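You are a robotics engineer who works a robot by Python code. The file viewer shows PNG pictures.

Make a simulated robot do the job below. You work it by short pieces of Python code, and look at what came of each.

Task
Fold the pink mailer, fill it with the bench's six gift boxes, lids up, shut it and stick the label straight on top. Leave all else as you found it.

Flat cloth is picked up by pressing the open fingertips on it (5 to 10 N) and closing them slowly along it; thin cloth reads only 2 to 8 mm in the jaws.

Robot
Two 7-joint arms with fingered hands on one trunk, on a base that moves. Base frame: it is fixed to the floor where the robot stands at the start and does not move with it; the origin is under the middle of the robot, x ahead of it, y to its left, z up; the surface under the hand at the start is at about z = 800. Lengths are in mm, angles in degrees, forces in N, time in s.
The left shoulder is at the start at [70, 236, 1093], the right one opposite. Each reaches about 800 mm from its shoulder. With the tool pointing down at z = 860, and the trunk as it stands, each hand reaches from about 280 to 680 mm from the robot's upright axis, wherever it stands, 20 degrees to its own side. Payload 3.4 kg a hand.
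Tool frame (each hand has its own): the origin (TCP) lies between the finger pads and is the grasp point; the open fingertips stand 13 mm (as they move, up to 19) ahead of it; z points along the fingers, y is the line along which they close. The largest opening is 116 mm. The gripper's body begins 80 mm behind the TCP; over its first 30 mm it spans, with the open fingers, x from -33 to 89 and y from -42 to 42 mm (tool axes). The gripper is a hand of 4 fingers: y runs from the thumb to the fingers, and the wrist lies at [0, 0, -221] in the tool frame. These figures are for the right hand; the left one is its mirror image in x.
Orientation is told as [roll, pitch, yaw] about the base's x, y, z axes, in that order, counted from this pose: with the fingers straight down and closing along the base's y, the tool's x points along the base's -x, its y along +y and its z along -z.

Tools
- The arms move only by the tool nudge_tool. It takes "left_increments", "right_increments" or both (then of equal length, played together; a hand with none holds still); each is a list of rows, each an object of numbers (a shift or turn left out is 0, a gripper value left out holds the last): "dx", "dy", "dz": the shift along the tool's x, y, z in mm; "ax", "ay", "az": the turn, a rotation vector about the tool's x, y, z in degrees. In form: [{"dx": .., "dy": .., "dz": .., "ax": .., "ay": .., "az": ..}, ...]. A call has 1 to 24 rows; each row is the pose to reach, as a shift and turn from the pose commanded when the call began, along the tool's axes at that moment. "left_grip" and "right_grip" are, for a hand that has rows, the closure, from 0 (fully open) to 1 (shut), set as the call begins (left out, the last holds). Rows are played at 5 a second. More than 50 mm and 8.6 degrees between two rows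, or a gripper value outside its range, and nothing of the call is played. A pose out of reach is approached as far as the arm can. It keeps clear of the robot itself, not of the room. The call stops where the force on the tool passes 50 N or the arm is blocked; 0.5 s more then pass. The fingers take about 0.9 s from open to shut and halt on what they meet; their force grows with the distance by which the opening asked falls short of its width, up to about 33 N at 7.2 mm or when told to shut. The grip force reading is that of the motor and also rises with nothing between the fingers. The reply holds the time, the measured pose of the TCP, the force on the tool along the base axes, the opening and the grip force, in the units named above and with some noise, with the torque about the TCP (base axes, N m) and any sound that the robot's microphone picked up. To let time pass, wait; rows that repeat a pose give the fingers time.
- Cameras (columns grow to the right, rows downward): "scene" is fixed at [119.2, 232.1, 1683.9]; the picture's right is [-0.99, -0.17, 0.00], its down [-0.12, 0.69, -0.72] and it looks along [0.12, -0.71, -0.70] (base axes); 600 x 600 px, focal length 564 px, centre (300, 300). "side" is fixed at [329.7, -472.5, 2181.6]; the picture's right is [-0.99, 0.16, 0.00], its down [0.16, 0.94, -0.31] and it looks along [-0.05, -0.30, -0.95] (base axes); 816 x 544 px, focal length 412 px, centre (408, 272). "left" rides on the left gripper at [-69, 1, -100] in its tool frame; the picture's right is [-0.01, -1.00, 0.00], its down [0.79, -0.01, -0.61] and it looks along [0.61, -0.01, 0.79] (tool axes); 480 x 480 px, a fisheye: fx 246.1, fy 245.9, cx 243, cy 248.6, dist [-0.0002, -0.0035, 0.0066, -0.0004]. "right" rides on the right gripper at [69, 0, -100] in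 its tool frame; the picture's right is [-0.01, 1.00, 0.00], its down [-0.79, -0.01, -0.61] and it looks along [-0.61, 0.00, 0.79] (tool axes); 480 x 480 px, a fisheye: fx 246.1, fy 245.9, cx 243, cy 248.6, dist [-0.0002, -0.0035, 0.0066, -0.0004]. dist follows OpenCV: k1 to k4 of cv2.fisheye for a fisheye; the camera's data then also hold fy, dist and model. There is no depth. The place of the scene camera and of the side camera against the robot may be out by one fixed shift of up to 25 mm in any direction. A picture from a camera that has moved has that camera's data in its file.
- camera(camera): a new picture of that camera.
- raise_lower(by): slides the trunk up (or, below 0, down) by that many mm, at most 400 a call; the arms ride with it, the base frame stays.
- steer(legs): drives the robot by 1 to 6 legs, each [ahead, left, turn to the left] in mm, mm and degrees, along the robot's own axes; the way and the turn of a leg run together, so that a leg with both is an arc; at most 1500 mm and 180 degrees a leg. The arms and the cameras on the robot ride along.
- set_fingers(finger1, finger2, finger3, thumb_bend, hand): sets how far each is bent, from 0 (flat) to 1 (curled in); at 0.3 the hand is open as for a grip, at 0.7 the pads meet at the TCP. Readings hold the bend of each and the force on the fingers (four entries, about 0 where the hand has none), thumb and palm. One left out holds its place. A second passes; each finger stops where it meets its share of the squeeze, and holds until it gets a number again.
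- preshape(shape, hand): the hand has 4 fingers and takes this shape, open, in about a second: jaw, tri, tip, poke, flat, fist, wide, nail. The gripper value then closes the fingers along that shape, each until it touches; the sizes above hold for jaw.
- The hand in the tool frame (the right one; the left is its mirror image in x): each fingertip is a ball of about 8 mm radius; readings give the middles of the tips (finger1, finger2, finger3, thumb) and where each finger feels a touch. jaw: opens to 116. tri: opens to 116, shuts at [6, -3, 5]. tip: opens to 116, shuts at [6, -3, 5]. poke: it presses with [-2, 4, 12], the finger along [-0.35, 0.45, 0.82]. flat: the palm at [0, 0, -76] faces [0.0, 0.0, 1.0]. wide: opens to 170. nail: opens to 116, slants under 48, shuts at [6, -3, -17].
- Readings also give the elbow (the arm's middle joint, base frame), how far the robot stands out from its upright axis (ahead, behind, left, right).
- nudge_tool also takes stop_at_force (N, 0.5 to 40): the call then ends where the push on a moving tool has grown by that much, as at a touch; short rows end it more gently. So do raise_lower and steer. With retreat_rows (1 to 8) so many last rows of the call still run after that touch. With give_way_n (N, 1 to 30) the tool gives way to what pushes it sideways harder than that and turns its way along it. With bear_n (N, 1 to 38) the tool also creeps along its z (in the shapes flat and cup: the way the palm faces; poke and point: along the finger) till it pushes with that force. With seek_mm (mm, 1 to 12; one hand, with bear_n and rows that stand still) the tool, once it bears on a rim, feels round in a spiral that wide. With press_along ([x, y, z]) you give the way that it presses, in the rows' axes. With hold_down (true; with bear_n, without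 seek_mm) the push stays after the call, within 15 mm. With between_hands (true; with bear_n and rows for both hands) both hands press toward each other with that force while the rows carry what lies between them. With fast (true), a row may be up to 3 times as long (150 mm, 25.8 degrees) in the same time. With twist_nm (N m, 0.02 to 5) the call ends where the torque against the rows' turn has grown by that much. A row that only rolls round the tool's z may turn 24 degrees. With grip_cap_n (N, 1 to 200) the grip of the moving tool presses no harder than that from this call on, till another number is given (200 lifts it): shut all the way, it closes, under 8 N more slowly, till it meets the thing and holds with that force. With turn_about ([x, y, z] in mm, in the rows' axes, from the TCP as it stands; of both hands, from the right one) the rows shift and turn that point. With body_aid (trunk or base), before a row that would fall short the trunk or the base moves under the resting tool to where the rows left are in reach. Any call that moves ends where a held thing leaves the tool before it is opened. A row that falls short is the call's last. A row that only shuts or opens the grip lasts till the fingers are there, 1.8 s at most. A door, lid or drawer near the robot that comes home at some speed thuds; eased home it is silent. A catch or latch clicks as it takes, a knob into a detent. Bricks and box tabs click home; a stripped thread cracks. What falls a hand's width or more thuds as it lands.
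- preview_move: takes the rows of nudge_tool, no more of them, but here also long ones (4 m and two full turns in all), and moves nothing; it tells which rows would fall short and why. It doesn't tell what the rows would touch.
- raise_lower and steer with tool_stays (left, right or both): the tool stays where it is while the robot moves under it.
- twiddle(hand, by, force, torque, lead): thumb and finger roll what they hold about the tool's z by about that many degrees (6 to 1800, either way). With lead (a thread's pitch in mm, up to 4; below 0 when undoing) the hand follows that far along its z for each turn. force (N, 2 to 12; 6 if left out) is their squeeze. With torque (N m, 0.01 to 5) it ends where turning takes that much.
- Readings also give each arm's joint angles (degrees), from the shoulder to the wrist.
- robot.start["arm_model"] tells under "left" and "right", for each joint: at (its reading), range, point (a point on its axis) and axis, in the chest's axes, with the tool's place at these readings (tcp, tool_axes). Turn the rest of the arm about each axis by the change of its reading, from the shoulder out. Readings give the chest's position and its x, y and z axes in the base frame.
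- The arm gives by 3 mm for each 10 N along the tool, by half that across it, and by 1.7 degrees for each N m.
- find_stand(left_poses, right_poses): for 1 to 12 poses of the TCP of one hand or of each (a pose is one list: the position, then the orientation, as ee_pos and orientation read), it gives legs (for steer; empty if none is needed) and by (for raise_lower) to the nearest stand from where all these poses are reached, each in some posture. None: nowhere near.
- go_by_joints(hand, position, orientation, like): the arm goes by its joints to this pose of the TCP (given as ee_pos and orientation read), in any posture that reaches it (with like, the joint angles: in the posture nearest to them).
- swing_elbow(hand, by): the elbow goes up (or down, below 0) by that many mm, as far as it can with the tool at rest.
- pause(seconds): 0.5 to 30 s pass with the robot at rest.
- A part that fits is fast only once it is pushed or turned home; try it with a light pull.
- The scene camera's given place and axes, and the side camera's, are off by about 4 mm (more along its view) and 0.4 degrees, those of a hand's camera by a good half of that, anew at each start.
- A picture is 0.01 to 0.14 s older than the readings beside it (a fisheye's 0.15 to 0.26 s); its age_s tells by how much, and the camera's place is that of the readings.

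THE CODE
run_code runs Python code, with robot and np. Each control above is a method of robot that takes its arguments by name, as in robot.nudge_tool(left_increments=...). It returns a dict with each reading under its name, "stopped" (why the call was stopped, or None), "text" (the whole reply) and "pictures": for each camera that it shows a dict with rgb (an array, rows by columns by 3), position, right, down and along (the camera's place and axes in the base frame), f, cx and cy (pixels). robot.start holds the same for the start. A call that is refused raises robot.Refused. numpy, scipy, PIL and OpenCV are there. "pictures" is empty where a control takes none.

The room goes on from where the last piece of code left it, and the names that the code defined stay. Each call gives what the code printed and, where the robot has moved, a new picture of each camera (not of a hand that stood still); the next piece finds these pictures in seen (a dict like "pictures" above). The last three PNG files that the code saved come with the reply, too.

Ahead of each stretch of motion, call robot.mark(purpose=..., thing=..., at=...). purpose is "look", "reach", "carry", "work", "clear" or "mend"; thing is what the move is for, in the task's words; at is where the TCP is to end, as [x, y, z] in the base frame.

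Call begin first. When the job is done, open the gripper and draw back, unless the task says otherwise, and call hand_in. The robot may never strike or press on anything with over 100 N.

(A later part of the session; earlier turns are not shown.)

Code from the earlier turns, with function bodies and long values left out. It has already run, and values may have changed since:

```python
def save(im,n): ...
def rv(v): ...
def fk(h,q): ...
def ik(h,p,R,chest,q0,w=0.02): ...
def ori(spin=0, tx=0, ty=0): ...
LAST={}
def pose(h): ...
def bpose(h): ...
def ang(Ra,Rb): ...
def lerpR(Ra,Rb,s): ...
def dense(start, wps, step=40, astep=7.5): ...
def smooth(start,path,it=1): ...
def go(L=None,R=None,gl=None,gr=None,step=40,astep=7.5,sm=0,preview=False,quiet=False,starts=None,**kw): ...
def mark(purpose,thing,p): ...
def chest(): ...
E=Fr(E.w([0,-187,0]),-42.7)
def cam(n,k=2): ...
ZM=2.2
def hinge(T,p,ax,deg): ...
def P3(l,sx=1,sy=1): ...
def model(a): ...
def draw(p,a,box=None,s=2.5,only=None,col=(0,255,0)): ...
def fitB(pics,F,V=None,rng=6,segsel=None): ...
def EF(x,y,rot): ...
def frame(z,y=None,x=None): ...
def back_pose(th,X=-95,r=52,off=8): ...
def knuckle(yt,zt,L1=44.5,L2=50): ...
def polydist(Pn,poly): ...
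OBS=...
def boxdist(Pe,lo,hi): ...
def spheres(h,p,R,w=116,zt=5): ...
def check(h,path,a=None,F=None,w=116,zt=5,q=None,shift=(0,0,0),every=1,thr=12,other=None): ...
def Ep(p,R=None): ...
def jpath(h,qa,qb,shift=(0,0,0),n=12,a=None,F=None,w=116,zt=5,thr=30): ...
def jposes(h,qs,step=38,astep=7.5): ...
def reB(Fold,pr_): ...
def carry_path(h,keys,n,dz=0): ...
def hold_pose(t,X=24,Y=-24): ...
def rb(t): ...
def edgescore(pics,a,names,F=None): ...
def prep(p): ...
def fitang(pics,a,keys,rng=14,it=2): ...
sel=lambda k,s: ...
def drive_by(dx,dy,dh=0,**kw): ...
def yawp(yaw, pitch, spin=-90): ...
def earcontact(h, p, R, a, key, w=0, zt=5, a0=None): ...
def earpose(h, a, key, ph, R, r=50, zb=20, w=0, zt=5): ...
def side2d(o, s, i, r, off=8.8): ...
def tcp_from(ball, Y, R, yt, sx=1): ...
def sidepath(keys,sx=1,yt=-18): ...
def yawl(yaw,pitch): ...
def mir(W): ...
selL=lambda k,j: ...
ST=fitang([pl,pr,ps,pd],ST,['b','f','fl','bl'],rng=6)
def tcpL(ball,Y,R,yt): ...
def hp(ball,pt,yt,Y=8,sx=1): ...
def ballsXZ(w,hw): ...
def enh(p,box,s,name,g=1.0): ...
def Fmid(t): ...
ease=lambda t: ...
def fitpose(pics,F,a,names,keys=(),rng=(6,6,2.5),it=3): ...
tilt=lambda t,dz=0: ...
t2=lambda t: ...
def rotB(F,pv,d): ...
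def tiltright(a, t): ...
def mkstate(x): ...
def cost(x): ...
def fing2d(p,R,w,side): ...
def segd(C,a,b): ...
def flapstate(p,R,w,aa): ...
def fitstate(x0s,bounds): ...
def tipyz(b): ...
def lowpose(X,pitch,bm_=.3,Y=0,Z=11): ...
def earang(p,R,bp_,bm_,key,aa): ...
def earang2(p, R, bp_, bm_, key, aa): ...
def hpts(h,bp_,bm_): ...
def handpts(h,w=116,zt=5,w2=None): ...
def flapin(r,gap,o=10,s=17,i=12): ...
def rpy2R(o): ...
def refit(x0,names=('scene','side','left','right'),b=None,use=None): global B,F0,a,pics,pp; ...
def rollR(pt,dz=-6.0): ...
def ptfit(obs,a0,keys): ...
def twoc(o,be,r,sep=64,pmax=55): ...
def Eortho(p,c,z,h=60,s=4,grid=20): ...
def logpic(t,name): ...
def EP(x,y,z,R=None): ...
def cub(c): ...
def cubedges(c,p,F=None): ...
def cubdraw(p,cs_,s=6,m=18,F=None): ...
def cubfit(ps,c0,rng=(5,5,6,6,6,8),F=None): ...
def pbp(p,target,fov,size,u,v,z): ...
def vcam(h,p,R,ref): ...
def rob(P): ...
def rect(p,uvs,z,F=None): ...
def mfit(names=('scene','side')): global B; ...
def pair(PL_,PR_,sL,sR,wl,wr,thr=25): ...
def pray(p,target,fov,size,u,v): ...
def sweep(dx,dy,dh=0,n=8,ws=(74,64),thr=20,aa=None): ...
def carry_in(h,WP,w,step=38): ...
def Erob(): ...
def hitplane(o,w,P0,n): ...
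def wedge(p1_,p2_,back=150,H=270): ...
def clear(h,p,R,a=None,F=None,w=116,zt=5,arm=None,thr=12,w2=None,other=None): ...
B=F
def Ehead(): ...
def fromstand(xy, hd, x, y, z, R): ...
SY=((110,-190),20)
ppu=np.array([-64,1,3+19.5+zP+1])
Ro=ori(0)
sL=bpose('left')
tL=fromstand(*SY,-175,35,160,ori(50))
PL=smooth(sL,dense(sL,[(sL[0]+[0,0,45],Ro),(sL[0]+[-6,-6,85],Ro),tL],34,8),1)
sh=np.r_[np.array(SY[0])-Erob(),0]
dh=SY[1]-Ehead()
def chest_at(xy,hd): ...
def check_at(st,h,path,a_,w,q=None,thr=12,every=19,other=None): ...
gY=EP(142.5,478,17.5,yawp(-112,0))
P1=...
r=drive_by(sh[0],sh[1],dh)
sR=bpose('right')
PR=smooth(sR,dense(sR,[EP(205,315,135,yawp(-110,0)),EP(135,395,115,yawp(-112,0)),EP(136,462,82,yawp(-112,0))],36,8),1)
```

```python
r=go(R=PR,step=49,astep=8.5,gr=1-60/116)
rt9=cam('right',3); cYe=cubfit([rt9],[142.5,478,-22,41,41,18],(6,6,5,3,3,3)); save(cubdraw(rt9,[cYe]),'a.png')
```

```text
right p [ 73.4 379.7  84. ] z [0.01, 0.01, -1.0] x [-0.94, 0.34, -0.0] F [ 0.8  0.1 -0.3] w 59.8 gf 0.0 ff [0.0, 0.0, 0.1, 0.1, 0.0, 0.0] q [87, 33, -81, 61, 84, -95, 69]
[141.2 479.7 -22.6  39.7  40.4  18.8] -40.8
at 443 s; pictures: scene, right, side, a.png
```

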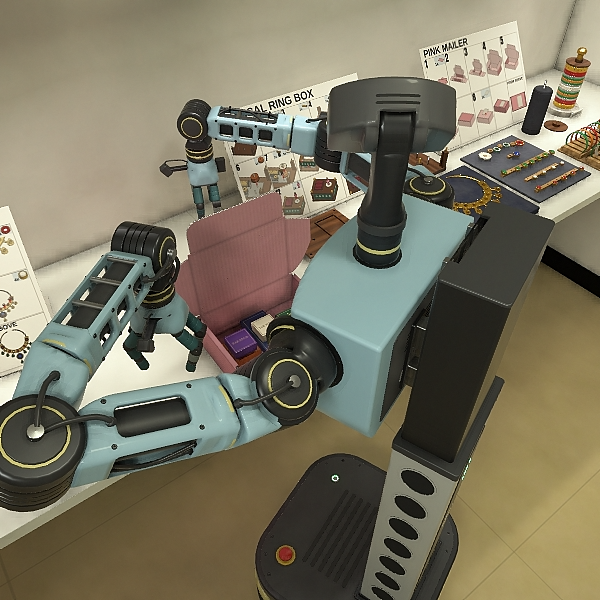

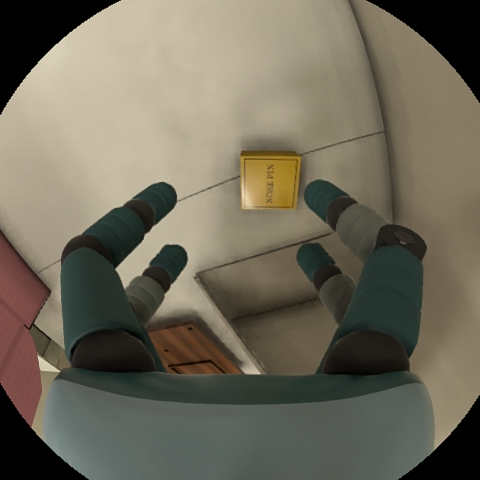

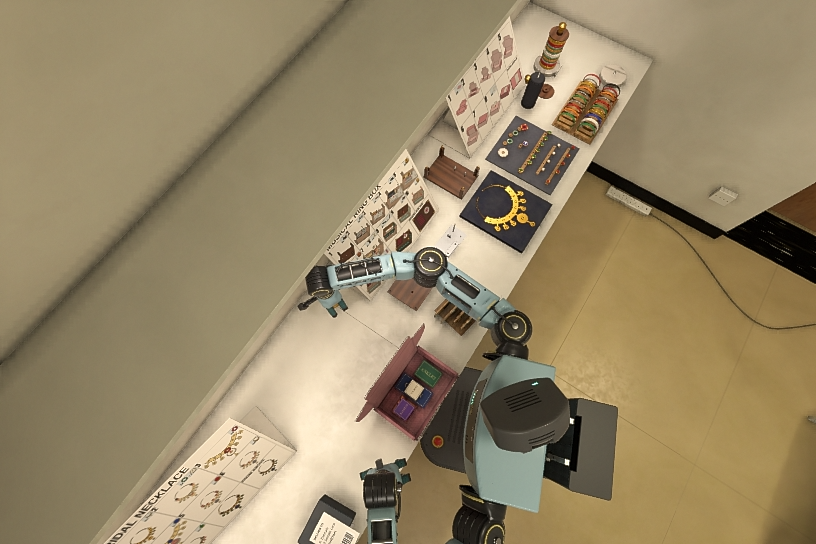

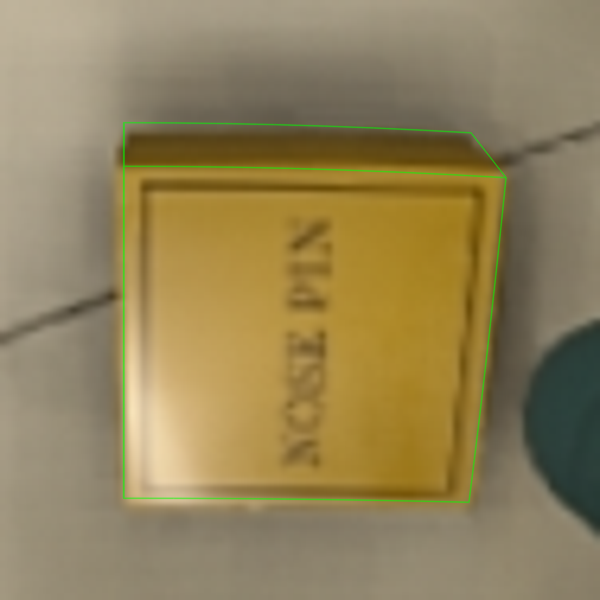

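```python
gY=EP(141.7,479.3,17,yawp(-112.6,0)); sR=bpose('right')
PR=smooth(sR,dense(sR,[(gY[0]+[-1,-1,36],gY[1]),(gY[0]+[0,0,8],gY[1],14),gY],20,8),1)
mark('reach','gift boxes',gY[0])
r=go(R=PR,step=49,astep=8.5)
rt9=cam('right',3); c_=cubfit([rt9],[141.7,479.3,-22.6,40.5,40.5,17],(3,3,2,.8,.8,1.5)); save(cubdraw(rt9,[c_]),'a.png'); print(E.l(pose('right')[0]))
if not r.get('stopped') and np.linalg.norm(LAST['right_force'])<3 and max(LAST['right_finger forces'])<1:
    g_=EP(c_[0],c_[1],bpose('right')[0][2],yawp(-112.6,0)); r=go(R=[g_,g_,g_],gr=1,grip_cap_n=8); print(LAST['right_fingertips'])
```

```text
right p [ 81.4 397.2  16.8] z [-0.0, -0.0, -1.0] x [-0.94, 0.35, 0.0] F [ 0.6 -0.1  0.4] w 59.8 gf 0.1 ff [0.0, 0.0, 0.0, 0.1, 0.1, 0.1] q [82, 30, -84, 51, 84, -87, 64]
[142.9 479.2 -21.7  41.3  41.   15.7] -27.6
[143.1 478.3  16.8]
  >> right_touch: [[19.2, 20.8, 5.0], [-19.8, 20.7, 5.0], [-18.9, -19.2, 5.3], [18.9, -20.3, 5.2]]
right p [ 80.5 399.5  16.8] z [-0.01, -0.0, -1.0] x [-0.94, 0.35, 0.01] F [-1.3  0.6  0.4] w 38.1 gf 8.1 ff [1.5, 1.7, 2.0, 0.0, 1.3, 0.0] q [82, 29, -84, 51, 83, -87, 64]
[[19.4, 28.6, 4.8], [-19.4, 27.8, 4.4], [-18.4, -26.5, 5.3], [19.0, -27.3, 4.3]]
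at 445 s; pictures: scene, right, side, a.png
```

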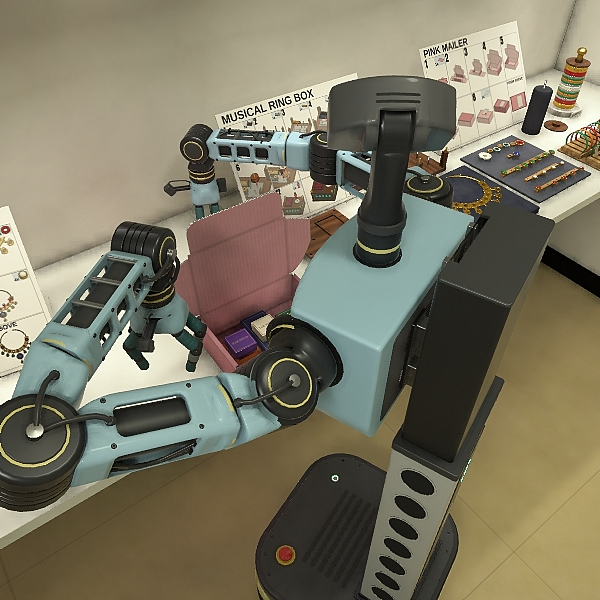

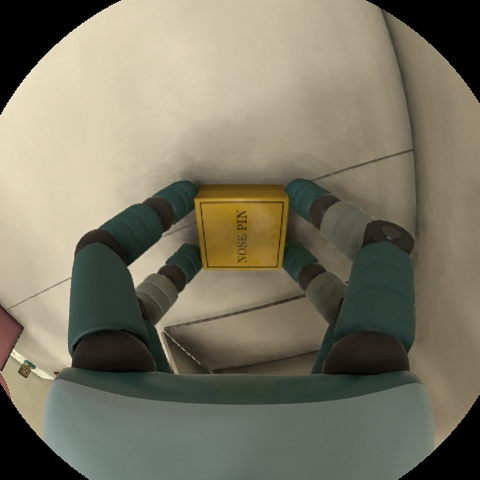

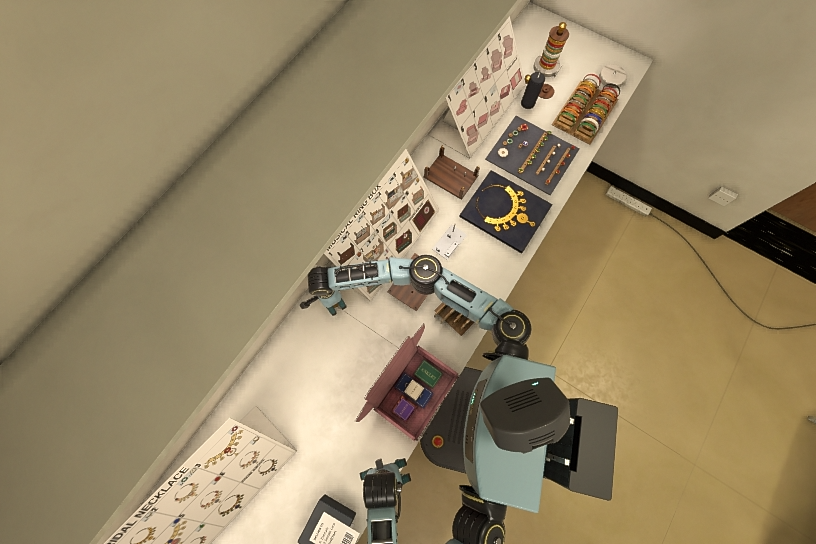

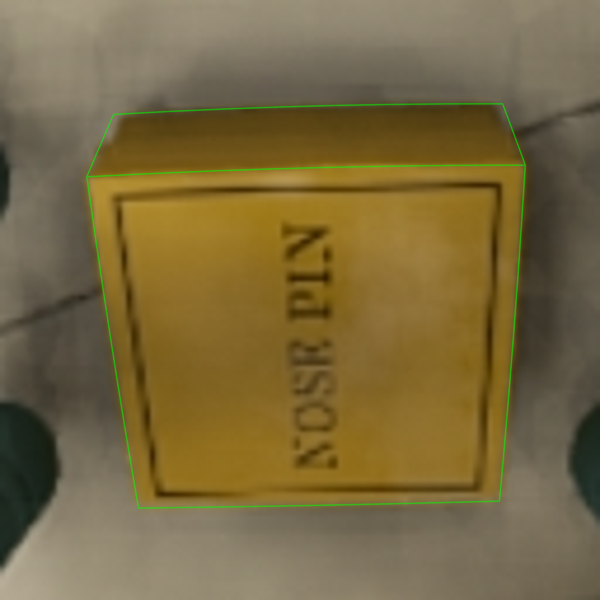

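```python
zY=bpose('right')[0][2]-1.4; sR=bpose('right')
PR=smooth(sR,dense(sR,[(sR[0]+[0,0,8],sR[1]),(sR[0]+[-2,-3,50],sR[1]),EP(135,400,112,yawp(-110,0)),EP(200,318,135,yawp(-98,0)),EP(305,275,142,yawp(-80,0))],34,8),1)
q=check('right',PR,ST,w=40,thr=18,every=19)
mark('carry','gift boxes',PR[-1][0])
r=go(R=PR,step=49,astep=8.5,grip_cap_n=10)
SC=((47,-420),-2); sh=np.r_[np.array(SC[0])-Erob(),0]; dh=SC[1]-Ehead(); sweep(sh[0],sh[1],dh,n=16,ws=(58,40),thr=40)
```

```text
0 [ 80. 399.  28.] [83, 29, -83, 50, 84, -88, 63]  {'tip-bench': 13}
13 [251. 200. 142.] [89, 86, -75, 123, 98, -102, 48]  {}
  >> right_touch: [[18.8, 20.4, 3.4], [-19.1, 21.5, 4.5], [-19.7, -19.5, 3.4], [19.0, -20.1, 4.3]]
right p [249.1 200.2 142.3] z [0.0, 0.0, -1.0] x [-0.98, -0.21, -0.0] F [ 0.2 -0.5 -0.2] w 37.8 gf 10.6 ff [9.0, 8.8, 8.6, 0.0, 9.3, 0.1] q [87, 86, -73, 124, 98, -102, 49]
left [-133. -103.  159.] {}
right [402. -64. 142.] {}
at 449 s; pictures: scene, right, side
```

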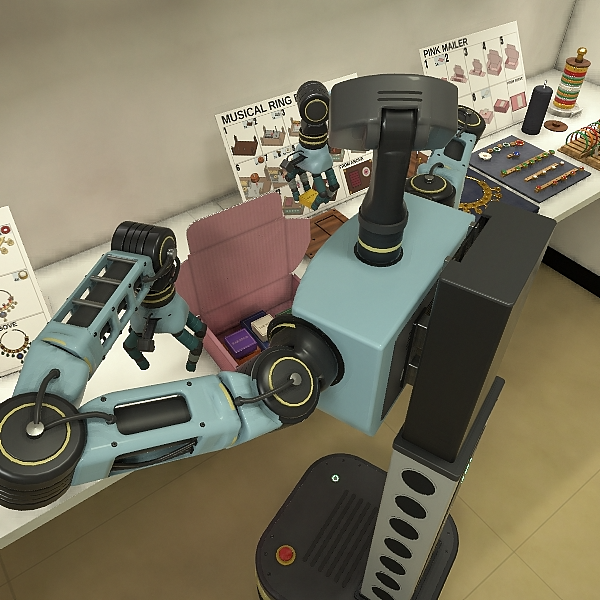

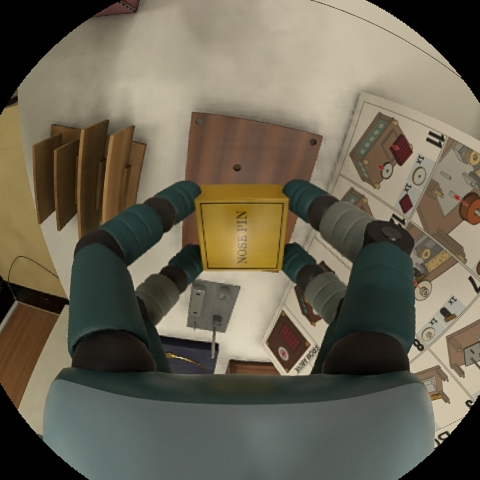

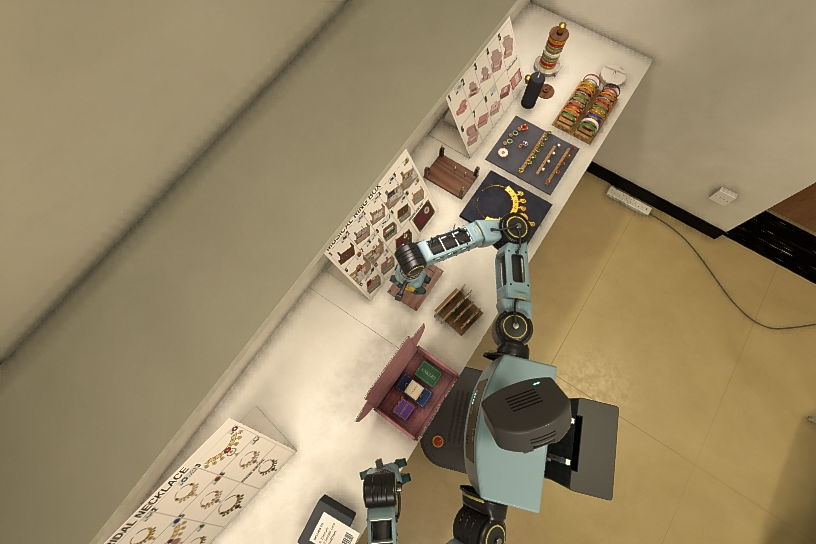

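```python
def att(Tk,p,z,y):
    z=np.array(z,float); y=np.array(y,float); Rl_=np.column_stack([np.cross(y,z),y,z]); return (Tk[:3,:3]@np.array(p,float)+Tk[:3,3]-5*Tk[:3,:3]@z,Tk[:3,:3]@Rl_)
def tuckpose(aa,lead,X=25,r=36,sg=1):
    Tk=model(aa)[1]['tuck']; c,s=np.cos(np.radians(lead)),np.sin(np.radians(lead)); return att(Tk,[X,287+r,ZM],[0,-c,-s],[0,-s*sg,c*sg])
def flappose(aa,sx,th=38,d=101,wv=35,sg=1,back=0):
    Tk=model(aa)[1]['dr' if sx>0 else 'dl']; c,s=np.cos(np.radians(th)),np.sin(np.radians(th))
    return att(Tk,[sx*(105+wv+back*s),141.8+d+back*c,ZM],[-sx*s,-c,0],[0,0,sg])
TK=[(0,30),(15,32),(30,33),(45,33),(60,30),(75,18),(90,4),(103,-8),(114,-18)]
for sg in (1,-1):
    AT=[dict(ST,tuck=t) for t,l in TK]; PT=[tuckpose(aa,l,sg=sg) for aa,(t,l) in zip(AT,TK)]
    print('tuck sg',sg,'cam dir',PT[0][1][:,0].round(1)); q=check_at(SC,'right',PT,AT,0,q=[85,30,-80,85,85,-90,70 if PT[0][1][0,0]<0 else -110],thr=-3,every=2)
FK=[(0,85,0),(30,85,0),(60,85,0),(90,85,0),(91,87,12),(91,89,25),(91,90,36),(91,90,46)]
AFp=[dict(ST,tuck=52,dr=f_,dl=f_,b=b_,lid=l_) for f_,b_,l_ in FK]
for h,sx in (('right',1),('left',-1)):
  for sg in (1,-1):
    PFp=[flappose(aa,sx,sg=sg) for aa in AFp]; cd=PFp[0][1][:,0]*sx; up=cd[2]>0
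    q0=([85,60,-80,60,85,-60,70 if up else -110] if sx>0 else [100,60,-100,60,-85,60,-110 if up else 70])
    print(h,sg,'cam',cd.round(1)); q=check_at(SC,h,PFp,AFp,0,q=q0,thr=-3,every=2)
```

```text
tuck sg 1 cam dir [1. 0. 0.]
0 [ 25.  93. 255.] [105, 8, -80, 66, 78, -93, -124]  {}
2 [ 25.  73. 250.] [102, 21, -89, 105, 45, -86, -95]  {}
4 [ 25.  58. 236.] [99, 21, -104, 116, 8, -93, -76]  {}
6 [ 25.  51. 218.] [96, 19, -108, 116, 1, -95, -73]  {}
8 [ 25.  53. 203.] [95, 18, -111, 114, -3, -96, -70]  {}
tuck sg -1 cam dir [-1.  0.  0.]
0 [ 25.  93. 255.] [105, 8, -80, 66, 78, -93, 56]  {}
2 [ 25.  73. 250.] [102, 21, -89, 105, 45, -86, 85]  {}
4 [ 25.  58. 236.] [99, 21, -104, 116, 8, -93, 104]  {}
6 [ 25.  51. 218.] [96, 19, -108, 116, 1, -95, 107]  {}
8 [ 25.  53. 203.] [95, 18, -111, 114, -3, -96, 110]  {}
right 1 cam [ 0.8 -0.1 -0.6]
0 [143.  89. 175.] [86, 29, -68, 53, 112, -92, -152]  {}
2 [124.  56. 178.] [85, 45, -72, 105, 76, -74, -60]  {}
4 [104.  23. 168.] [86, 38, -81, 122, 44, -91, -9]  {}
6 [104. -19. 133.] [78, 39, -101, 136, -4, -97, 9]  {}
7 [104. -28. 116.] [74, 37, -111, 133, -22, -101, 15]  {}
right -1 cam [-0.8  0.1  0.6]
0 [143.  89. 175.] [86, 29, -68, 53, 112, -92, 28]  {}
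2 [124.  56. 178.] [85, 45, -72, 105, 76, -74, 120]  {}
4 [104.  23. 168.] [84, 38, -79, 122, 43, -92, 170]  {}
6 [104. -19. 133.] [50, 39, -78, 136, -16, -94, 170]  {}
7 [104. -28. 116.] [35, 39, -76, 133, -40, -86, 170]  {}
left 1 cam [-0.8 -0.1 -0.6]
0 [-143.   89.  175.] [93, 34, -82, 52, -57, 89, 23]  {}
2 [-124.   56.  178.] [99, 52, -89, 106, -95, 65, 117]  {}
4 [-104.   23.  168.] [89, 45, -83, 125, -134, 87, 170]  {}
5 [-104.   -3.  151.] [67, 47, -75, 137, -162, 92, 170] ERR 6.4 {}
6 [-104.  -19.  133.] [70, 51, -79, 140, -162, 88, 170] ERR 45.5 {}
7 [-104.  -28.  116.] [72, 54, -82, 142, -162, 85, 170] ERR 78.8 {}
left -1 cam [0.8 0.1 0.6]
0 [-143.   89.  175.] [93, 34, -82, 52, -57, 89, -157]  {}
2 [-124.   56.  178.] [99, 52, -88, 106, -95, 65, -63]  {}
4 [-104.   23.  168.] [101, 45, -95, 125, -129, 81, -5]  {}
6 [-104.  -19.  133.] [125, 21, -143, 140, -162, 88, 51]  {}
7 [-104.  -28.  116.] [118, 8, -145, 136, -162, 103, 61] ERR 12.9 {}
at 449 s; pictures: none, as the robot has not moved
```

```python
def flappose(aa,sx,th=38,d=101,wv=35,sg=1,back=0,lag=0):
    Tk=model(aa)[1]['dr' if sx>0 else 'dl']; c,s=np.cos(np.radians(th)),np.sin(np.radians(th)); cl,sl=np.cos(np.radians(lag)),np.sin(np.radians(lag))
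    u=np.array([sx*s,c,0.]); n=np.array([0,0,1.]); wd=u*cl-n*sl; yy=n*cl+u*sl
    return att(Tk,np.array([sx*105+sx*wv,141.8+d,ZM])+back*wd,-wd,sg*yy)
def track(st,dz,h,path,q0):
    cp,cR=chest_at(*st); q=np.array(q0,float); Q=[];Er=[];El=[]
    for p,R in path:
        q,e,pts=ik(h,B.w(p),B.R@R,(cp+[0,0,dz],cR),q); Q.append(q);Er.append(e);El.append(E.l(pts[3]))
    return np.array(Q),max(Er),np.array(El)
FKd=[(f_,85,0) for f_ in (0,15,30,45,60,75,90)]+[(91,87,12),(91,89,25),(91,90,36),(91,90,46)]
AFd=[dict(ST,tuck=52,dr=f_,dl=f_,b=b_,lid=l_) for f_,b_,l_ in FKd]
for y_ in (-420,-460):
  for dz in (0,-150):
    for th,lg in ((38,0),(38,22),(28,22)):
        Pp=[flappose(aa,-1,th=th,sg=-1,lag=lg*min(1,aa['dl']/60)) for aa in AFd]
        Q,e,El=track(((47,y_),-2),dz,'left',Pp,[100,50,-100,60,-70,80,-130])
        print(y_,dz,th,lg,'err %.1f'%e,Q[0].round().astype(int).tolist(),Q[6].round().astype(int).tolist(),Q[-1].round().astype(int).tolist(),El[-1].round())
```

```text
-420 0 38 0 err 12.9 [95, 34, -87, 52, -53, 88, -158] [110, 39, -100, 107, -105, 76, -19] [118, 8, -145, 136, -162, 103, 61] [-203.  -89.  400.]
-420 0 38 22 err 1.8 [95, 34, -87, 52, -53, 88, -158] [107, 54, -100, 110, -94, 54, -36] [-24, -2, -7, 139, -154, 36, -115] [-179. -426.   29.]
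-420 0 28 22 err 2.2 [99, 30, -91, 51, -59, 91, -155] [111, 49, -102, 101, -79, 60, -43] [-18, -1, -8, 142, -162, 52, -101] [-184. -397.   21.]
-420 -150 38 0 err 18.6 [110, 15, -84, 18, -54, 109, -161] [129, 33, -100, 92, -85, 84, -32] [112, 39, -108, 142, -162, 101, 18] [-333. -120.  219.]
-420 -150 38 22 err 37.4 [110, 15, -84, 18, -54, 109, -161] [124, 47, -96, 96, -75, 69, -44] [48, 68, -46, 142, -161, 46, -24] [-430. -227.   73.]
-420 -150 28 22 err 25.9 [113, 9, -90, 12, -58, 112, -163] [125, 41, -98, 85, -65, 76, -49] [87, 70, -75, 142, -139, 54, -19] [-433. -213.  142.]
-460 0 38 0 err 17.1 [92, 14, -62, 17, -78, 100, -170] [84, 34, -70, 97, -122, 90, -32] [119, 10, -145, 129, -162, 95, 58] [-212. -131.  402.]
-460 0 38 22 err 2.6 [92, 14, -62, 17, -78, 100, -170] [78, 46, -64, 99, -105, 70, -46] [-14, 4, -8, 132, -158, 35, -105] [-206. -417.   18.]
-460 0 28 22 err 3.4 [96, 10, -78, 13, -73, 100, -170] [94, 43, -83, 89, -87, 69, -48] [-8, 4, -8, 135, -162, 52, -96] [-202. -391.   16.]
-460 -150 38 0 err 23.4 [110, 12, -89, 11, -51, 104, -164] [132, 27, -109, 81, -79, 77, -38] [127, 40, -124, 140, -162, 86, 26] [-340. -187.  264.]
-460 -150 38 22 err 234.8 [110, 12, -89, 11, -51, 104, -164] [116, -2, -86, 4, -72, 101, -87] [94, 14, -22, 4, -86, 97, -158] [-234. -113.  184.]
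-460 -150 28 22 err 219.4 [113, 9, -94, 11, -55, 105, -164] [117, -2, -97, 4, -60, 103, -84] [109, 4, -49, 4, -95, 100, -116] [-175. -128.  248.]
at 449 s; pictures: none, as the robot has not moved
```

```python
for y_ in (-490,-530):
  for dz in (0,80):
    for th,lg in ((38,0),(38,15),(28,0),(28,15)):
        Pp=[flappose(aa,-1,th=th,sg=-1,lag=-25+(lg+25)*min(1,aa['dl']/90)) for aa in AFd]
        Q,e,El=track(((47,y_),-2),dz,'left',Pp,[100,50,-100,60,-70,80,-100])
        print(y_,dz,th,lg,'err %.1f'%e,Q[0].round().astype(int).tolist(),Q[6].round().astype(int).tolist(),Q[-1].round().astype(int).tolist(),El[-1].round())
```

```text
-490 0 38 0 err 19.5 [93, 40, -86, 66, -67, 61, -148] [108, 32, -101, 88, -103, 71, -30] [119, 11, -145, 124, -162, 90, 56] [-216. -161.  401.]
-490 0 38 15 err 17.6 [93, 40, -86, 66, -67, 61, -148] [106, 41, -100, 91, -94, 58, -41] [-11, -20, -4, 127, -162, 39, -125] [ -93. -437.   34.]
-490 0 28 0 err 4.7 [98, 36, -91, 65, -73, 65, -146] [110, 26, -104, 76, -89, 75, -40] [124, 18, -145, 127, -162, 78, 51] [-250. -175.  417.]
-490 0 28 15 err 14.4 [98, 36, -91, 65, -73, 65, -146] [107, 35, -101, 79, -80, 65, -49] [-6, -21, 0, 129, -162, 53, -121] [ -91. -414.   34.]
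-490 80 38 0 err 34.9 [85, 41, -88, 67, -68, 54, -152] [97, 33, -100, 90, -114, 67, -26] [104, 6, -145, 113, -162, 93, 57] [-193. -140.  416.]
-490 80 38 15 err 11.8 [85, 41, -88, 67, -68, 54, -152] [97, 41, -101, 92, -103, 51, -37] [-15, -10, -5, 116, -151, 23, -128] [-138. -454.  104.]
-490 80 28 0 err 20.1 [91, 37, -93, 67, -75, 57, -147] [101, 27, -105, 79, -97, 69, -35] [109, 12, -145, 117, -162, 82, 53] [-220. -146.  438.]
-490 80 28 15 err 17.8 [91, 37, -93, 67, -75, 57, -147] [100, 36, -103, 82, -87, 57, -47] [-12, -21, -1, 120, -162, 40, -124] [ -92. -441.  115.]
-530 0 38 0 err 21.6 [93, 29, -85, 45, -64, 66, -158] [109, 26, -105, 75, -98, 67, -37] [118, 12, -145, 116, -162, 82, 53] [-219. -199.  397.]
-530 0 38 15 err 17.0 [93, 29, -85, 45, -64, 66, -158] [106, 34, -103, 78, -88, 55, -49] [-2, -19, -1, 119, -162, 38, -123] [ -99. -436.   31.]
-530 0 28 0 err 5.4 [97, 25, -90, 44, -69, 68, -156] [109, 18, -106, 60, -85, 73, -49] [122, 18, -145, 119, -162, 71, 48] [-250. -211.  411.]
-530 0 28 15 err 14.3 [97, 25, -90, 44, -69, 68, -156] [106, 27, -102, 63, -76, 65, -58] [3, -21, 3, 120, -162, 53, -121] [ -91. -415.   36.]
-530 80 38 0 err 36.0 [85, 29, -85, 46, -64, 58, -162] [99, 27, -105, 77, -108, 61, -32] [104, 7, -145, 105, -162, 86, 54] [-195. -180.  415.]
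-530 80 38 15 err 6.4 [85, 29, -85, 46, -64, 58, -162] [98, 35, -104, 79, -95, 48, -45] [-6, -11, -3, 108, -150, 23, -129] [-134. -454.  101.]
-530 80 28 0 err 20.1 [89, 27, -91, 47, -71, 60, -158] [101, 20, -108, 64, -91, 66, -44] [109, 12, -145, 109, -162, 75, 50] [-222. -186.  435.]
-530 80 28 15 err 14.4 [89, 27, -91, 47, -71, 60, -158] [99, 28, -104, 66, -80, 57, -56] [-3, -21, 2, 112, -162, 40, -124] [ -91. -441.  114.]
at 449 s; pictures: none, as the robot has not moved
```

```python
SC=((47,-440),-2)
for h,sx in (('left',-1),('right',1)):
    for l0,l1 in ((-12,0),(-12,12)):
        Pp=[flappose(aa,sx,th=36,sg=1,lag=l0+(l1-l0)*min(1,aa['dl']/90)) for aa in AFd]
        Q,e,El=track(SC,0,h,Pp,[86,29,-68,53,112,-92,-152])
        print(h,l0,l1,'err %.1f'%e,Q[0].round().astype(int).tolist(),Q[6].round().astype(int).tolist(),Q[-1].round().astype(int).tolist(),El[-1].round())
AT=[dict(ST,tuck=t) for t,l in TK]; PT=[tuckpose(aa,l,sg=1) for aa,(t,l) in zip(AT,TK)]
Q,e,El=track(SC,0,'right',PT,[85,30,-80,85,85,-90,-110]); print(e,Q[[0,4,-1]].round())
Q,e,El=track(SC,0,'right',[(np.array([65,0,37.]),yawp(-90,0)),(np.array([65,0,120.]),yawp(-90,0))],[85,30,-80,85,85,-90,70]); print(e,Q.round())
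Q,e,El=track(SC,0,'right',[(np.array([65,0,37.]),yawp(90,0)),(np.array([65,0,120.]),yawp(90,0))],[85,30,-80,85,85,-90,-110]); print(e,Q.round())
Q,e,El=track(SC,0,'left',[(np.array([-75,104,45.]),yawl(0,45))],[85,30,-80,85,85,-90,-20]); print(e,Q.round())
sh=np.r_[np.array(SC[0])-Erob(),0]; dh=SC[1]-Ehead(); sweep(sh[0],sh[1],dh,n=16,ws=(58,40),thr=40)
```

```text
left -12 0 err 0.0 [85, 38, -68, 65, 106, -82, -148] [91, 36, -78, 100, 66, -88, -28] [72, 46, -106, 134, -21, -92, 12] [-360. -159.  217.]
left -12 12 err 0.0 [85, 38, -68, 65, 106, -82, -148] [89, 44, -76, 103, 73, -77, -34] [59, 59, -93, 137, -28, -69, 8] [-404. -213.  203.]
right -12 0 err 0.0 [85, 35, -69, 66, 105, -80, -145] [92, 31, -80, 97, 65, -88, -25] [77, 37, -109, 131, -17, -97, 15] [ 434. -159.  228.]
right -12 12 err 0.0 [85, 35, -69, 66, 105, -80, -145] [90, 39, -77, 101, 71, -77, -31] [64, 51, -98, 135, -26, -75, 8] [ 483. -214.  202.]
0.01678529097634622 [[ 105.    5.  -81.   57.   77.  -91. -128.]
 [  98.   20. -103.  112.    8.  -89.  -77.]
 [  94.   18. -110.  111.   -4.  -92.  -71.]]
0.005614781498264417 [[ 83.  17. -85.  75.  83. -90.  58.]
 [ 90.  17. -81.  75.  88. -99.  58.]]
0.005628662897427307 [[  83.   17.  -85.   75.   83.  -90. -122.]
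 [  90.   17.  -81.   75.   88.  -99. -122.]]
0.04406177331512336 [[ 71.  19. -60.  38. 105. -79. -80.]]
left [-133. -123.  159.] {}
right [402. -84. 142.] {}
at 449 s; pictures: none, as the robot has not moved
```

```python
mark('carry','gift boxes',EP(402,-84,142))
r=drive_by(sh[0],sh[1],dh); print(E.l(pose('left')[0]),E.l(pose('right')[0]),Erob(),Ehead())
ps=[cam(n,4) for n in ('scene','side')]; F,aa=fitpose(ps,B,ST,['f','dr','dl','tuck','lid'],keys=(),rng=(4,4,1.5)); B=F
cg=cubfit(ps,[65,0,0,55,72,19],(5,5,4,1,1,1),F=B)
sR=bpose('right'); py=np.array([65,0.,3+17.2+zY+1]); Ry=yawp(90,0)
y0=np.degrees(np.arctan2(sR[1][1,0],sR[1][0,0]))+90; y0=(y0+180)%360-180; print(y0,py)
WP=[(sR[0]+(np.array([120,-25,135.])-sR[0])*s,yawp(y0+(70-y0)*s,0)) for s in (1/3,2/3,1)]+[(py+[8,-4,70],yawp(88,0)),(py+[0,0,45],Ry),(py+[0,0,6],Ry,16),(py,Ry,4)]
PR=smooth(sR,dense(sR,WP,34,8.3),1); print(len(PR)); q=check('right',PR,ST,w=40,thr=10,every=6,other=spheres('left',*bpose('left'),58))
```

```text
>> right_touch: [[19.8, 20.2, 4.4], [-19.3, 20.7, 3.4], [-18.8, -20.2, 4.4], [19.0, -19.8, 3.5]]
[-131.2 -122.7  160.9] [402.2 -85.6 143.6] [  44.7 -440.6] -2.1999999999999957
E [47.3 83.3  0. ] -1.95 {}
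[68.5  1.8 -0.3 54.9 72.  18.5] -97.7
-100.25368872212618 [65.   0.  36.6]
30
0 [ 349. -150.  143.] [87, 83, -73, 123, 97, -102, 43]  {}
6 [ 280. -113.  141.] [87, 67, -74, 118, 95, -103, 4]  {}
12 [212. -75. 138.] [88, 51, -75, 108, 93, -103, -38]  {}
18 [143. -38. 136.] [89, 35, -77, 94, 90, -102, -84]  {}
24 [67. -1. 85.] [86, 18, -82, 77, 85, -96, -122]  {}
29 [65.  0. 37.] [82, 17, -85, 76, 82, -91, -122]  {}
at 451 s; pictures: scene, right, left, side
```

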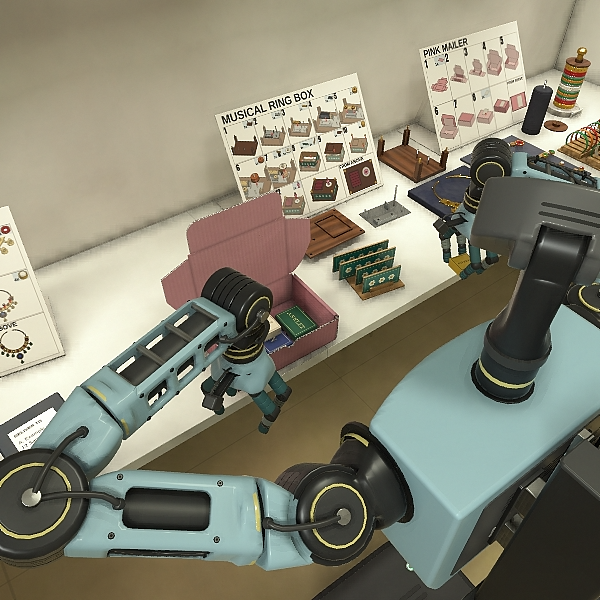

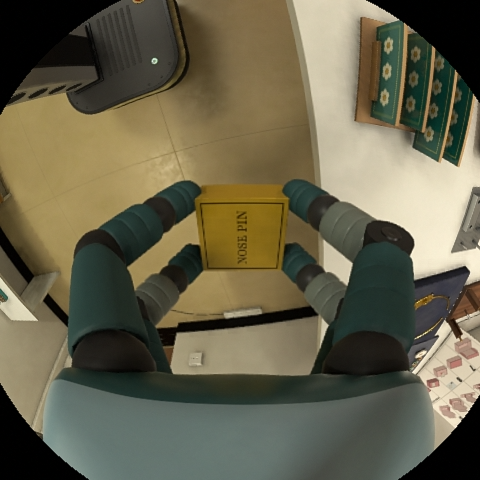

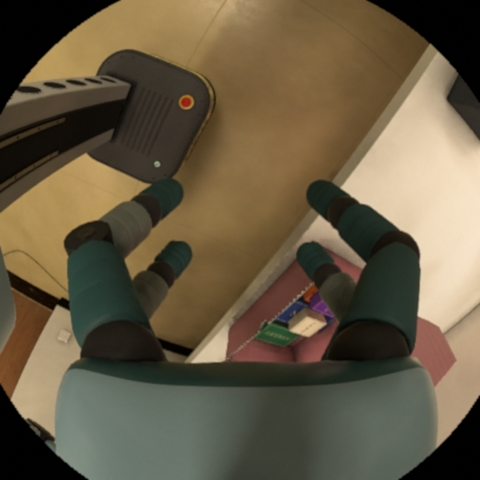

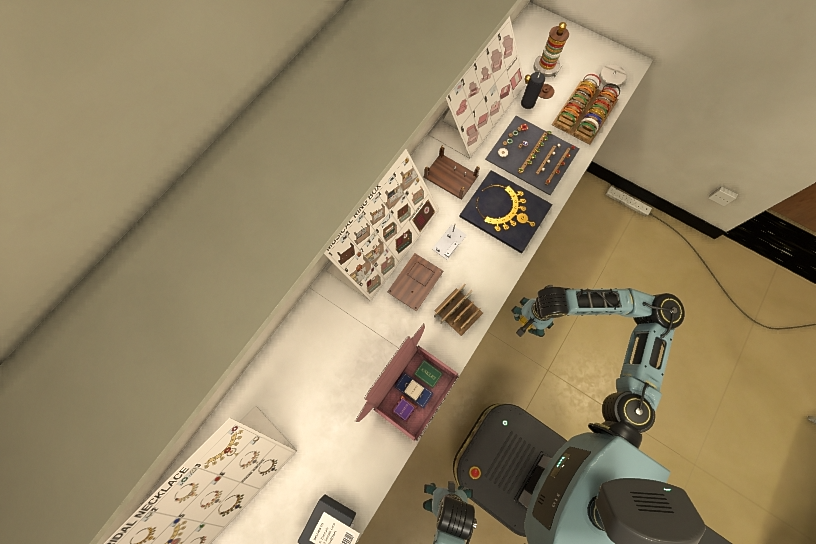

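```python
mark('carry','gift boxes',py)
r=go(R=PR,step=49,astep=8.55)
if not r.get('stopped') and LAST['right_force'][2]<0.9:
    r=go(R=[(py+[0,0,-2.5],Ry),(py+[0,0,-5],Ry)],stop_at_force=2,starts={'right':(py,Ry)})
```

```text
>> right_touch: [[19.2, 20.7, 4.1], [-19.2, 20.8, 4.8], [-19.2, -19.9, 3.4], [18.4, -20.2, 4.0]]
  >> right_touch: [[19.0, 21.4, 4.7], [-19.1, 20.9, 5.1], [-18.4, -19.8, 3.8], [18.3, -21.2, 4.1]]
right p [64.5  2.2 36.7] z [0.0, -0.0, -1.0] x [1.0, 0.0, 0.0] F [-0.3 -0.3  0.1] w 37.6 gf 10.2 ff [9.2, 9.1, 9.1, 0.0, 9.3, 0.0] q [82, 17, -85, 76, 82, -91, -122]
  >> right_touch: [[19.1, 20.7, 3.0], [-20.0, 20.6, 3.9], [-19.2, -20.1, 4.0], [17.9, -20.1, 3.7]]
  >> stopped in row 2 (right hand): the force on the tool changed by as much as was asked; the commanded pose now lies on the row's line, as far along as the tool got
STOPPED: stopped in row 2 (right hand): the force on the tool changed by as much as was asked; the commanded pose now lies on the row's line, as far along as the tool got
right p [64.6  2.7 36.6] z [0.0, -0.0, -1.0] x [1.0, 0.0, 0.0] F [-0.4 -0.1  0.2] w 38.0 gf 10.1 ff [9.3, 9.6, 9.5, 0.0, 9.3, 0.0] q [82, 17, -84, 76, 82, -91, -122]
at 459 s; pictures: scene, right, side
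```

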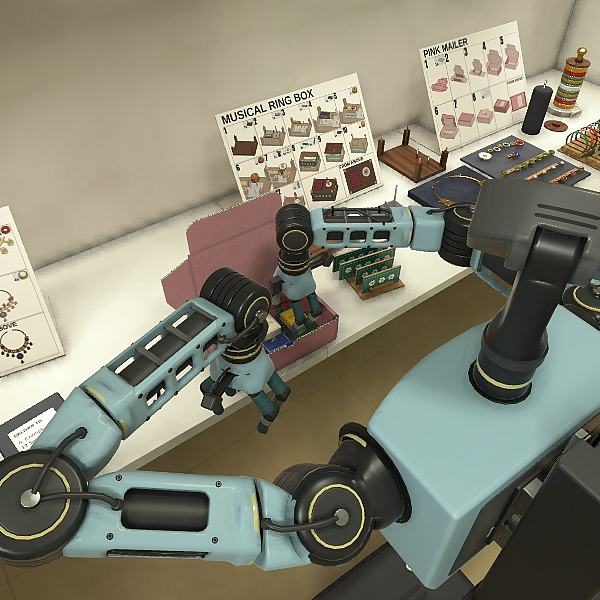

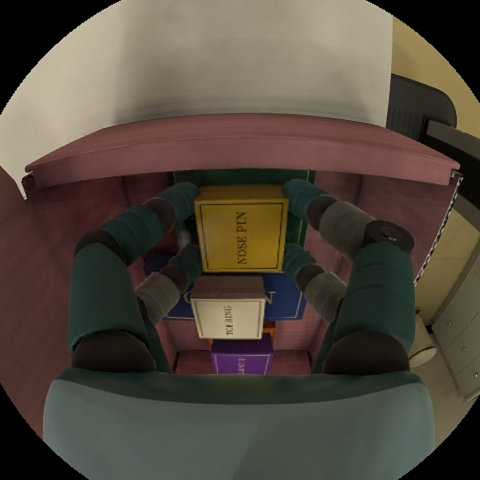

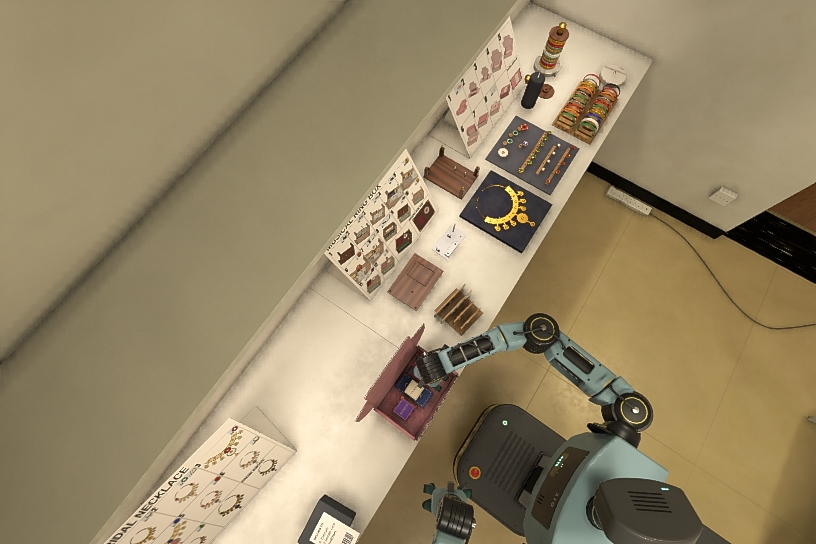

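```python
sR=bpose('right'); pre=tuckpose(ST,30,r=84)
WR=[(sR[0]+[0,0,45],Ry),(np.array([58,2,150.]),ori(0,4,0)),(np.array([40,22,262.]),ori(0,18,0)),(pre[0]+[0,-28,8],pre[1]),pre]
print(ang(ori(0,25,0),pre[1]),pre[0])
PR=smooth(sR,dense(sR,WR,36,8),1); q=check('right',PR,ST,w=54,thr=10,every=19)
preL=flappose(ST,-1,th=36,lag=-12,back=75); print(preL[0])
Q,e,El=track(SC,0,'left',[preL],[85,38,-68,65,106,-82,-148]); qT=Q[0]; print(qT.round(),e)
qa=np.array(LAST['left_joint angles']); cp,cR=chest(); oth=spheres('right',*pre,54)
for s in np.linspace(0,1,11):
    q=qa+(qT-qa)*s; p,R,pts=fk('left',q); p=cR@p+cp; R=cR@R; pts=pts@cR.T+cp
    print(round(s,1),B.l(p).round(),(B.R.T@R[:,2]).round(1),clear('left',B.l(p),B.R.T@R,ST,None,40,5,pts,60,other=oth))
```

```text
5.868875663166228e-15 [ 25.   97.3 303.1]
0 [65.  3. 59.] [84, 17, -83, 76, 84, -94, -122]  {}
10 [ 25.  97. 303.] [110, 0, -77, 47, 78, -95, -134]  {}
[-186.    77.2  235.4]
[  91.   42.  -66.   64.  108.  -91. -148.] 0.0017610370124824218
0.0 [-175. -213.  160.] [-0.  0. -1.] {}
0.1 [ -82. -214.  201.] [ 0.4 -0.1 -0.9] {}
0.2 [  -8. -187.  284.] [ 0.8 -0.2 -0.6] {}
0.3 [  24. -125.  384.] [ 1.  -0.  -0.2] {}
0.4 [  7. -35. 469.] [0.9 0.3 0.1] {'knuck-other': 13, 'fing-other': -19, 'tip-other': -27}
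0.5 [-51.  63. 509.] [0.7 0.6 0.3] {'knuck-other': 13, 'fing-other': 6, 'tip-other': 9}
0.6 [-125.  146.  490.] [0.5 0.9 0.2] {}
0.7 [-184.  191.  422.] [ 0.3  0.9 -0.1] {}
0.8 [-212.  190.  336.] [ 0.3  0.8 -0.5] {}
0.9 [-206.  146.  266.] [ 0.4  0.5 -0.8] {}
1.0 [-186.   77.  235.] [ 0.6  0.1 -0.8] {'fing-dl': 58, 'tip-dl': 46}
at 459 s; pictures: none, as the robot has not moved
```

```python
def jl(qa,qb,oth,thr=60,n=10):
    cp,cR=chest(); P_=[]
    for s in np.linspace(0,1,n+1):
        q=qa+(qb-qa)*s; p,R,pts=fk('left',q); p=cR@p+cp; R=cR@R; pts=pts@cR.T+cp; P_.append(B.l(p))
        print(round(s,1),B.l(p).round(),(B.R.T@R[:,2]).round(1),E.l(pts[3]).round(),clear('left',B.l(p),B.R.T@R,ST,None,40,5,pts,thr,other=oth))
    P_=np.array(P_); e=(P_[-1]-P_[0]); L_=np.linalg.norm(e); e/=L_; t=np.clip((P_-P_[0])@e,0,L_); print('dev',np.linalg.norm(P_-P_[0]-t[:,None]*e,axis=1).max().round()); return B.l(p),B.R.T@R
print(qa)
qv=np.array([100,82,-85,118,95,-35,-135.]); via=jl(qa,qv,oth)
PL=smooth(via,dense(via,[(np.array([-235,45,290.]),lerpR(via[1],preL[1],.7)),preL],30,8),1); print(len(PL)); q=check('left',PL,ST,w=40,thr=20,every=2,q=qv,other=oth)
```

```text
[ 126.4   64.3 -105.   138.7  -66.5   90.7  102.5]
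0.0 [-175. -213.  160.] [-0.  0. -1.] [-421. -230.  366.] {}
0.1 [-112. -244.  179.] [ 0.3 -0.2 -0.9] [-425. -233.  357.] {}
0.2 [ -57. -256.  228.] [ 0.6 -0.3 -0.7] [-429. -236.  349.] {}
0.3 [ -20. -242.  294.] [ 0.9 -0.3 -0.4] [-433. -240.  341.] {}
0.4 [  -9. -202.  361.] [ 1.  -0.1 -0.1] [-437. -245.  333.] {}
0.5 [ -24. -141.  412.] [1.  0.1 0.1] [-440. -250.  326.] {}
0.6 [-61. -73. 437.] [0.9 0.4 0.2] [-444. -256.  320.] {}
0.7 [-109.  -11.  429.] [0.8 0.6 0.2] [-447. -262.  314.] {}
0.8 [-156.   31.  393.] [0.6 0.8 0.1] [-450. -269.  309.] {}
0.9 [-194.   48.  340.] [ 0.5  0.8 -0.2] [-453. -276.  305.] {}
1.0 [-216.   36.  286.] [ 0.5  0.8 -0.4] [-455. -284.  301.] {}
dev 260.0
8
0 [-220.   38.  287.] [101, 79, -84, 112, 103, -43, -140]  {}
2 [-227.   41.  288.] [104, 71, -82, 99, 113, -60, -145]  {}
4 [-230.   47.  285.] [106, 61, -83, 84, 119, -75, -148]  {}
6 [-202.   66.  254.] [103, 50, -85, 72, 121, -81, -150]  {}
7 [-186.   77.  235.] [102, 44, -86, 64, 122, -83, -151]  {}
at 459 s; pictures: none, as the robot has not moved
```

```python
import inspect
print(ST)
print('TK',TK)
print('FKd',FKd)
print(len(PR),[np.round(p[0]) for p in PR])
print(bpose('right'),bpose('left'))
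```

```text
{'f': 85.5, 'fl': 90, 'fr': 90, 'b': 85, 'lid': 0, 'bl': 90, 'br': 90, 'or': 90, 'sr': 90, 'ir': 90, 'ol': 90, 'sl': 90, 'il': 90}
TK [(0, 30), (15, 32), (30, 33), (45, 33), (60, 30), (75, 18), (90, 4), (103, -8), (114, -18)]
FKd [(0, 85, 0), (15, 85, 0), (30, 85, 0), (45, 85, 0), (60, 85, 0), (75, 85, 0), (90, 85, 0), (91, 87, 12), (91, 89, 25), (91, 90, 36), (91, 90, 46)]
11 [array([65.,  3., 59.]), array([64.,  3., 85.]), array([ 61.,   2., 116.]), array([ 58.,   3., 148.]), array([ 54.,   7., 178.]), array([ 49.,  12., 206.]), array([ 44.,  17., 234.]), array([ 39.,  27., 261.]), array([ 32.,  46., 287.]), array([ 27.,  70., 303.]), array([ 25.,  97., 303.])]
(array([64.6,  2.7, 36.6]), array([[ 1.,  0.,  0.],
       [ 0., -1., -0.],
       [ 0.,  0., -1.]])) (array([-173.5, -211. ,  159.7]), array([[ 0.9,  0.5, -0. ],
       [ 0.5, -0.9, -0. ],
       [-0. ,  0. , -1. ]]))
at 459 s; pictures: none, as the robot has not moved
```

```python
pics={n:cam(n) for n in ['scene','side','left','right']}
```

```text
at 459 s; pictures: none, as the robot has not moved
```

```python
from PIL import Image
Image.fromarray(pics['scene']['rgb']).resize((1200,1200),Image.LANCZOS).save('a.png')
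Image.fromarray(pics['side']['rgb']).resize((1632,1088),Image.LANCZOS).save('b.png')
```

```text
at 459 s; pictures: a.png, b.png
```

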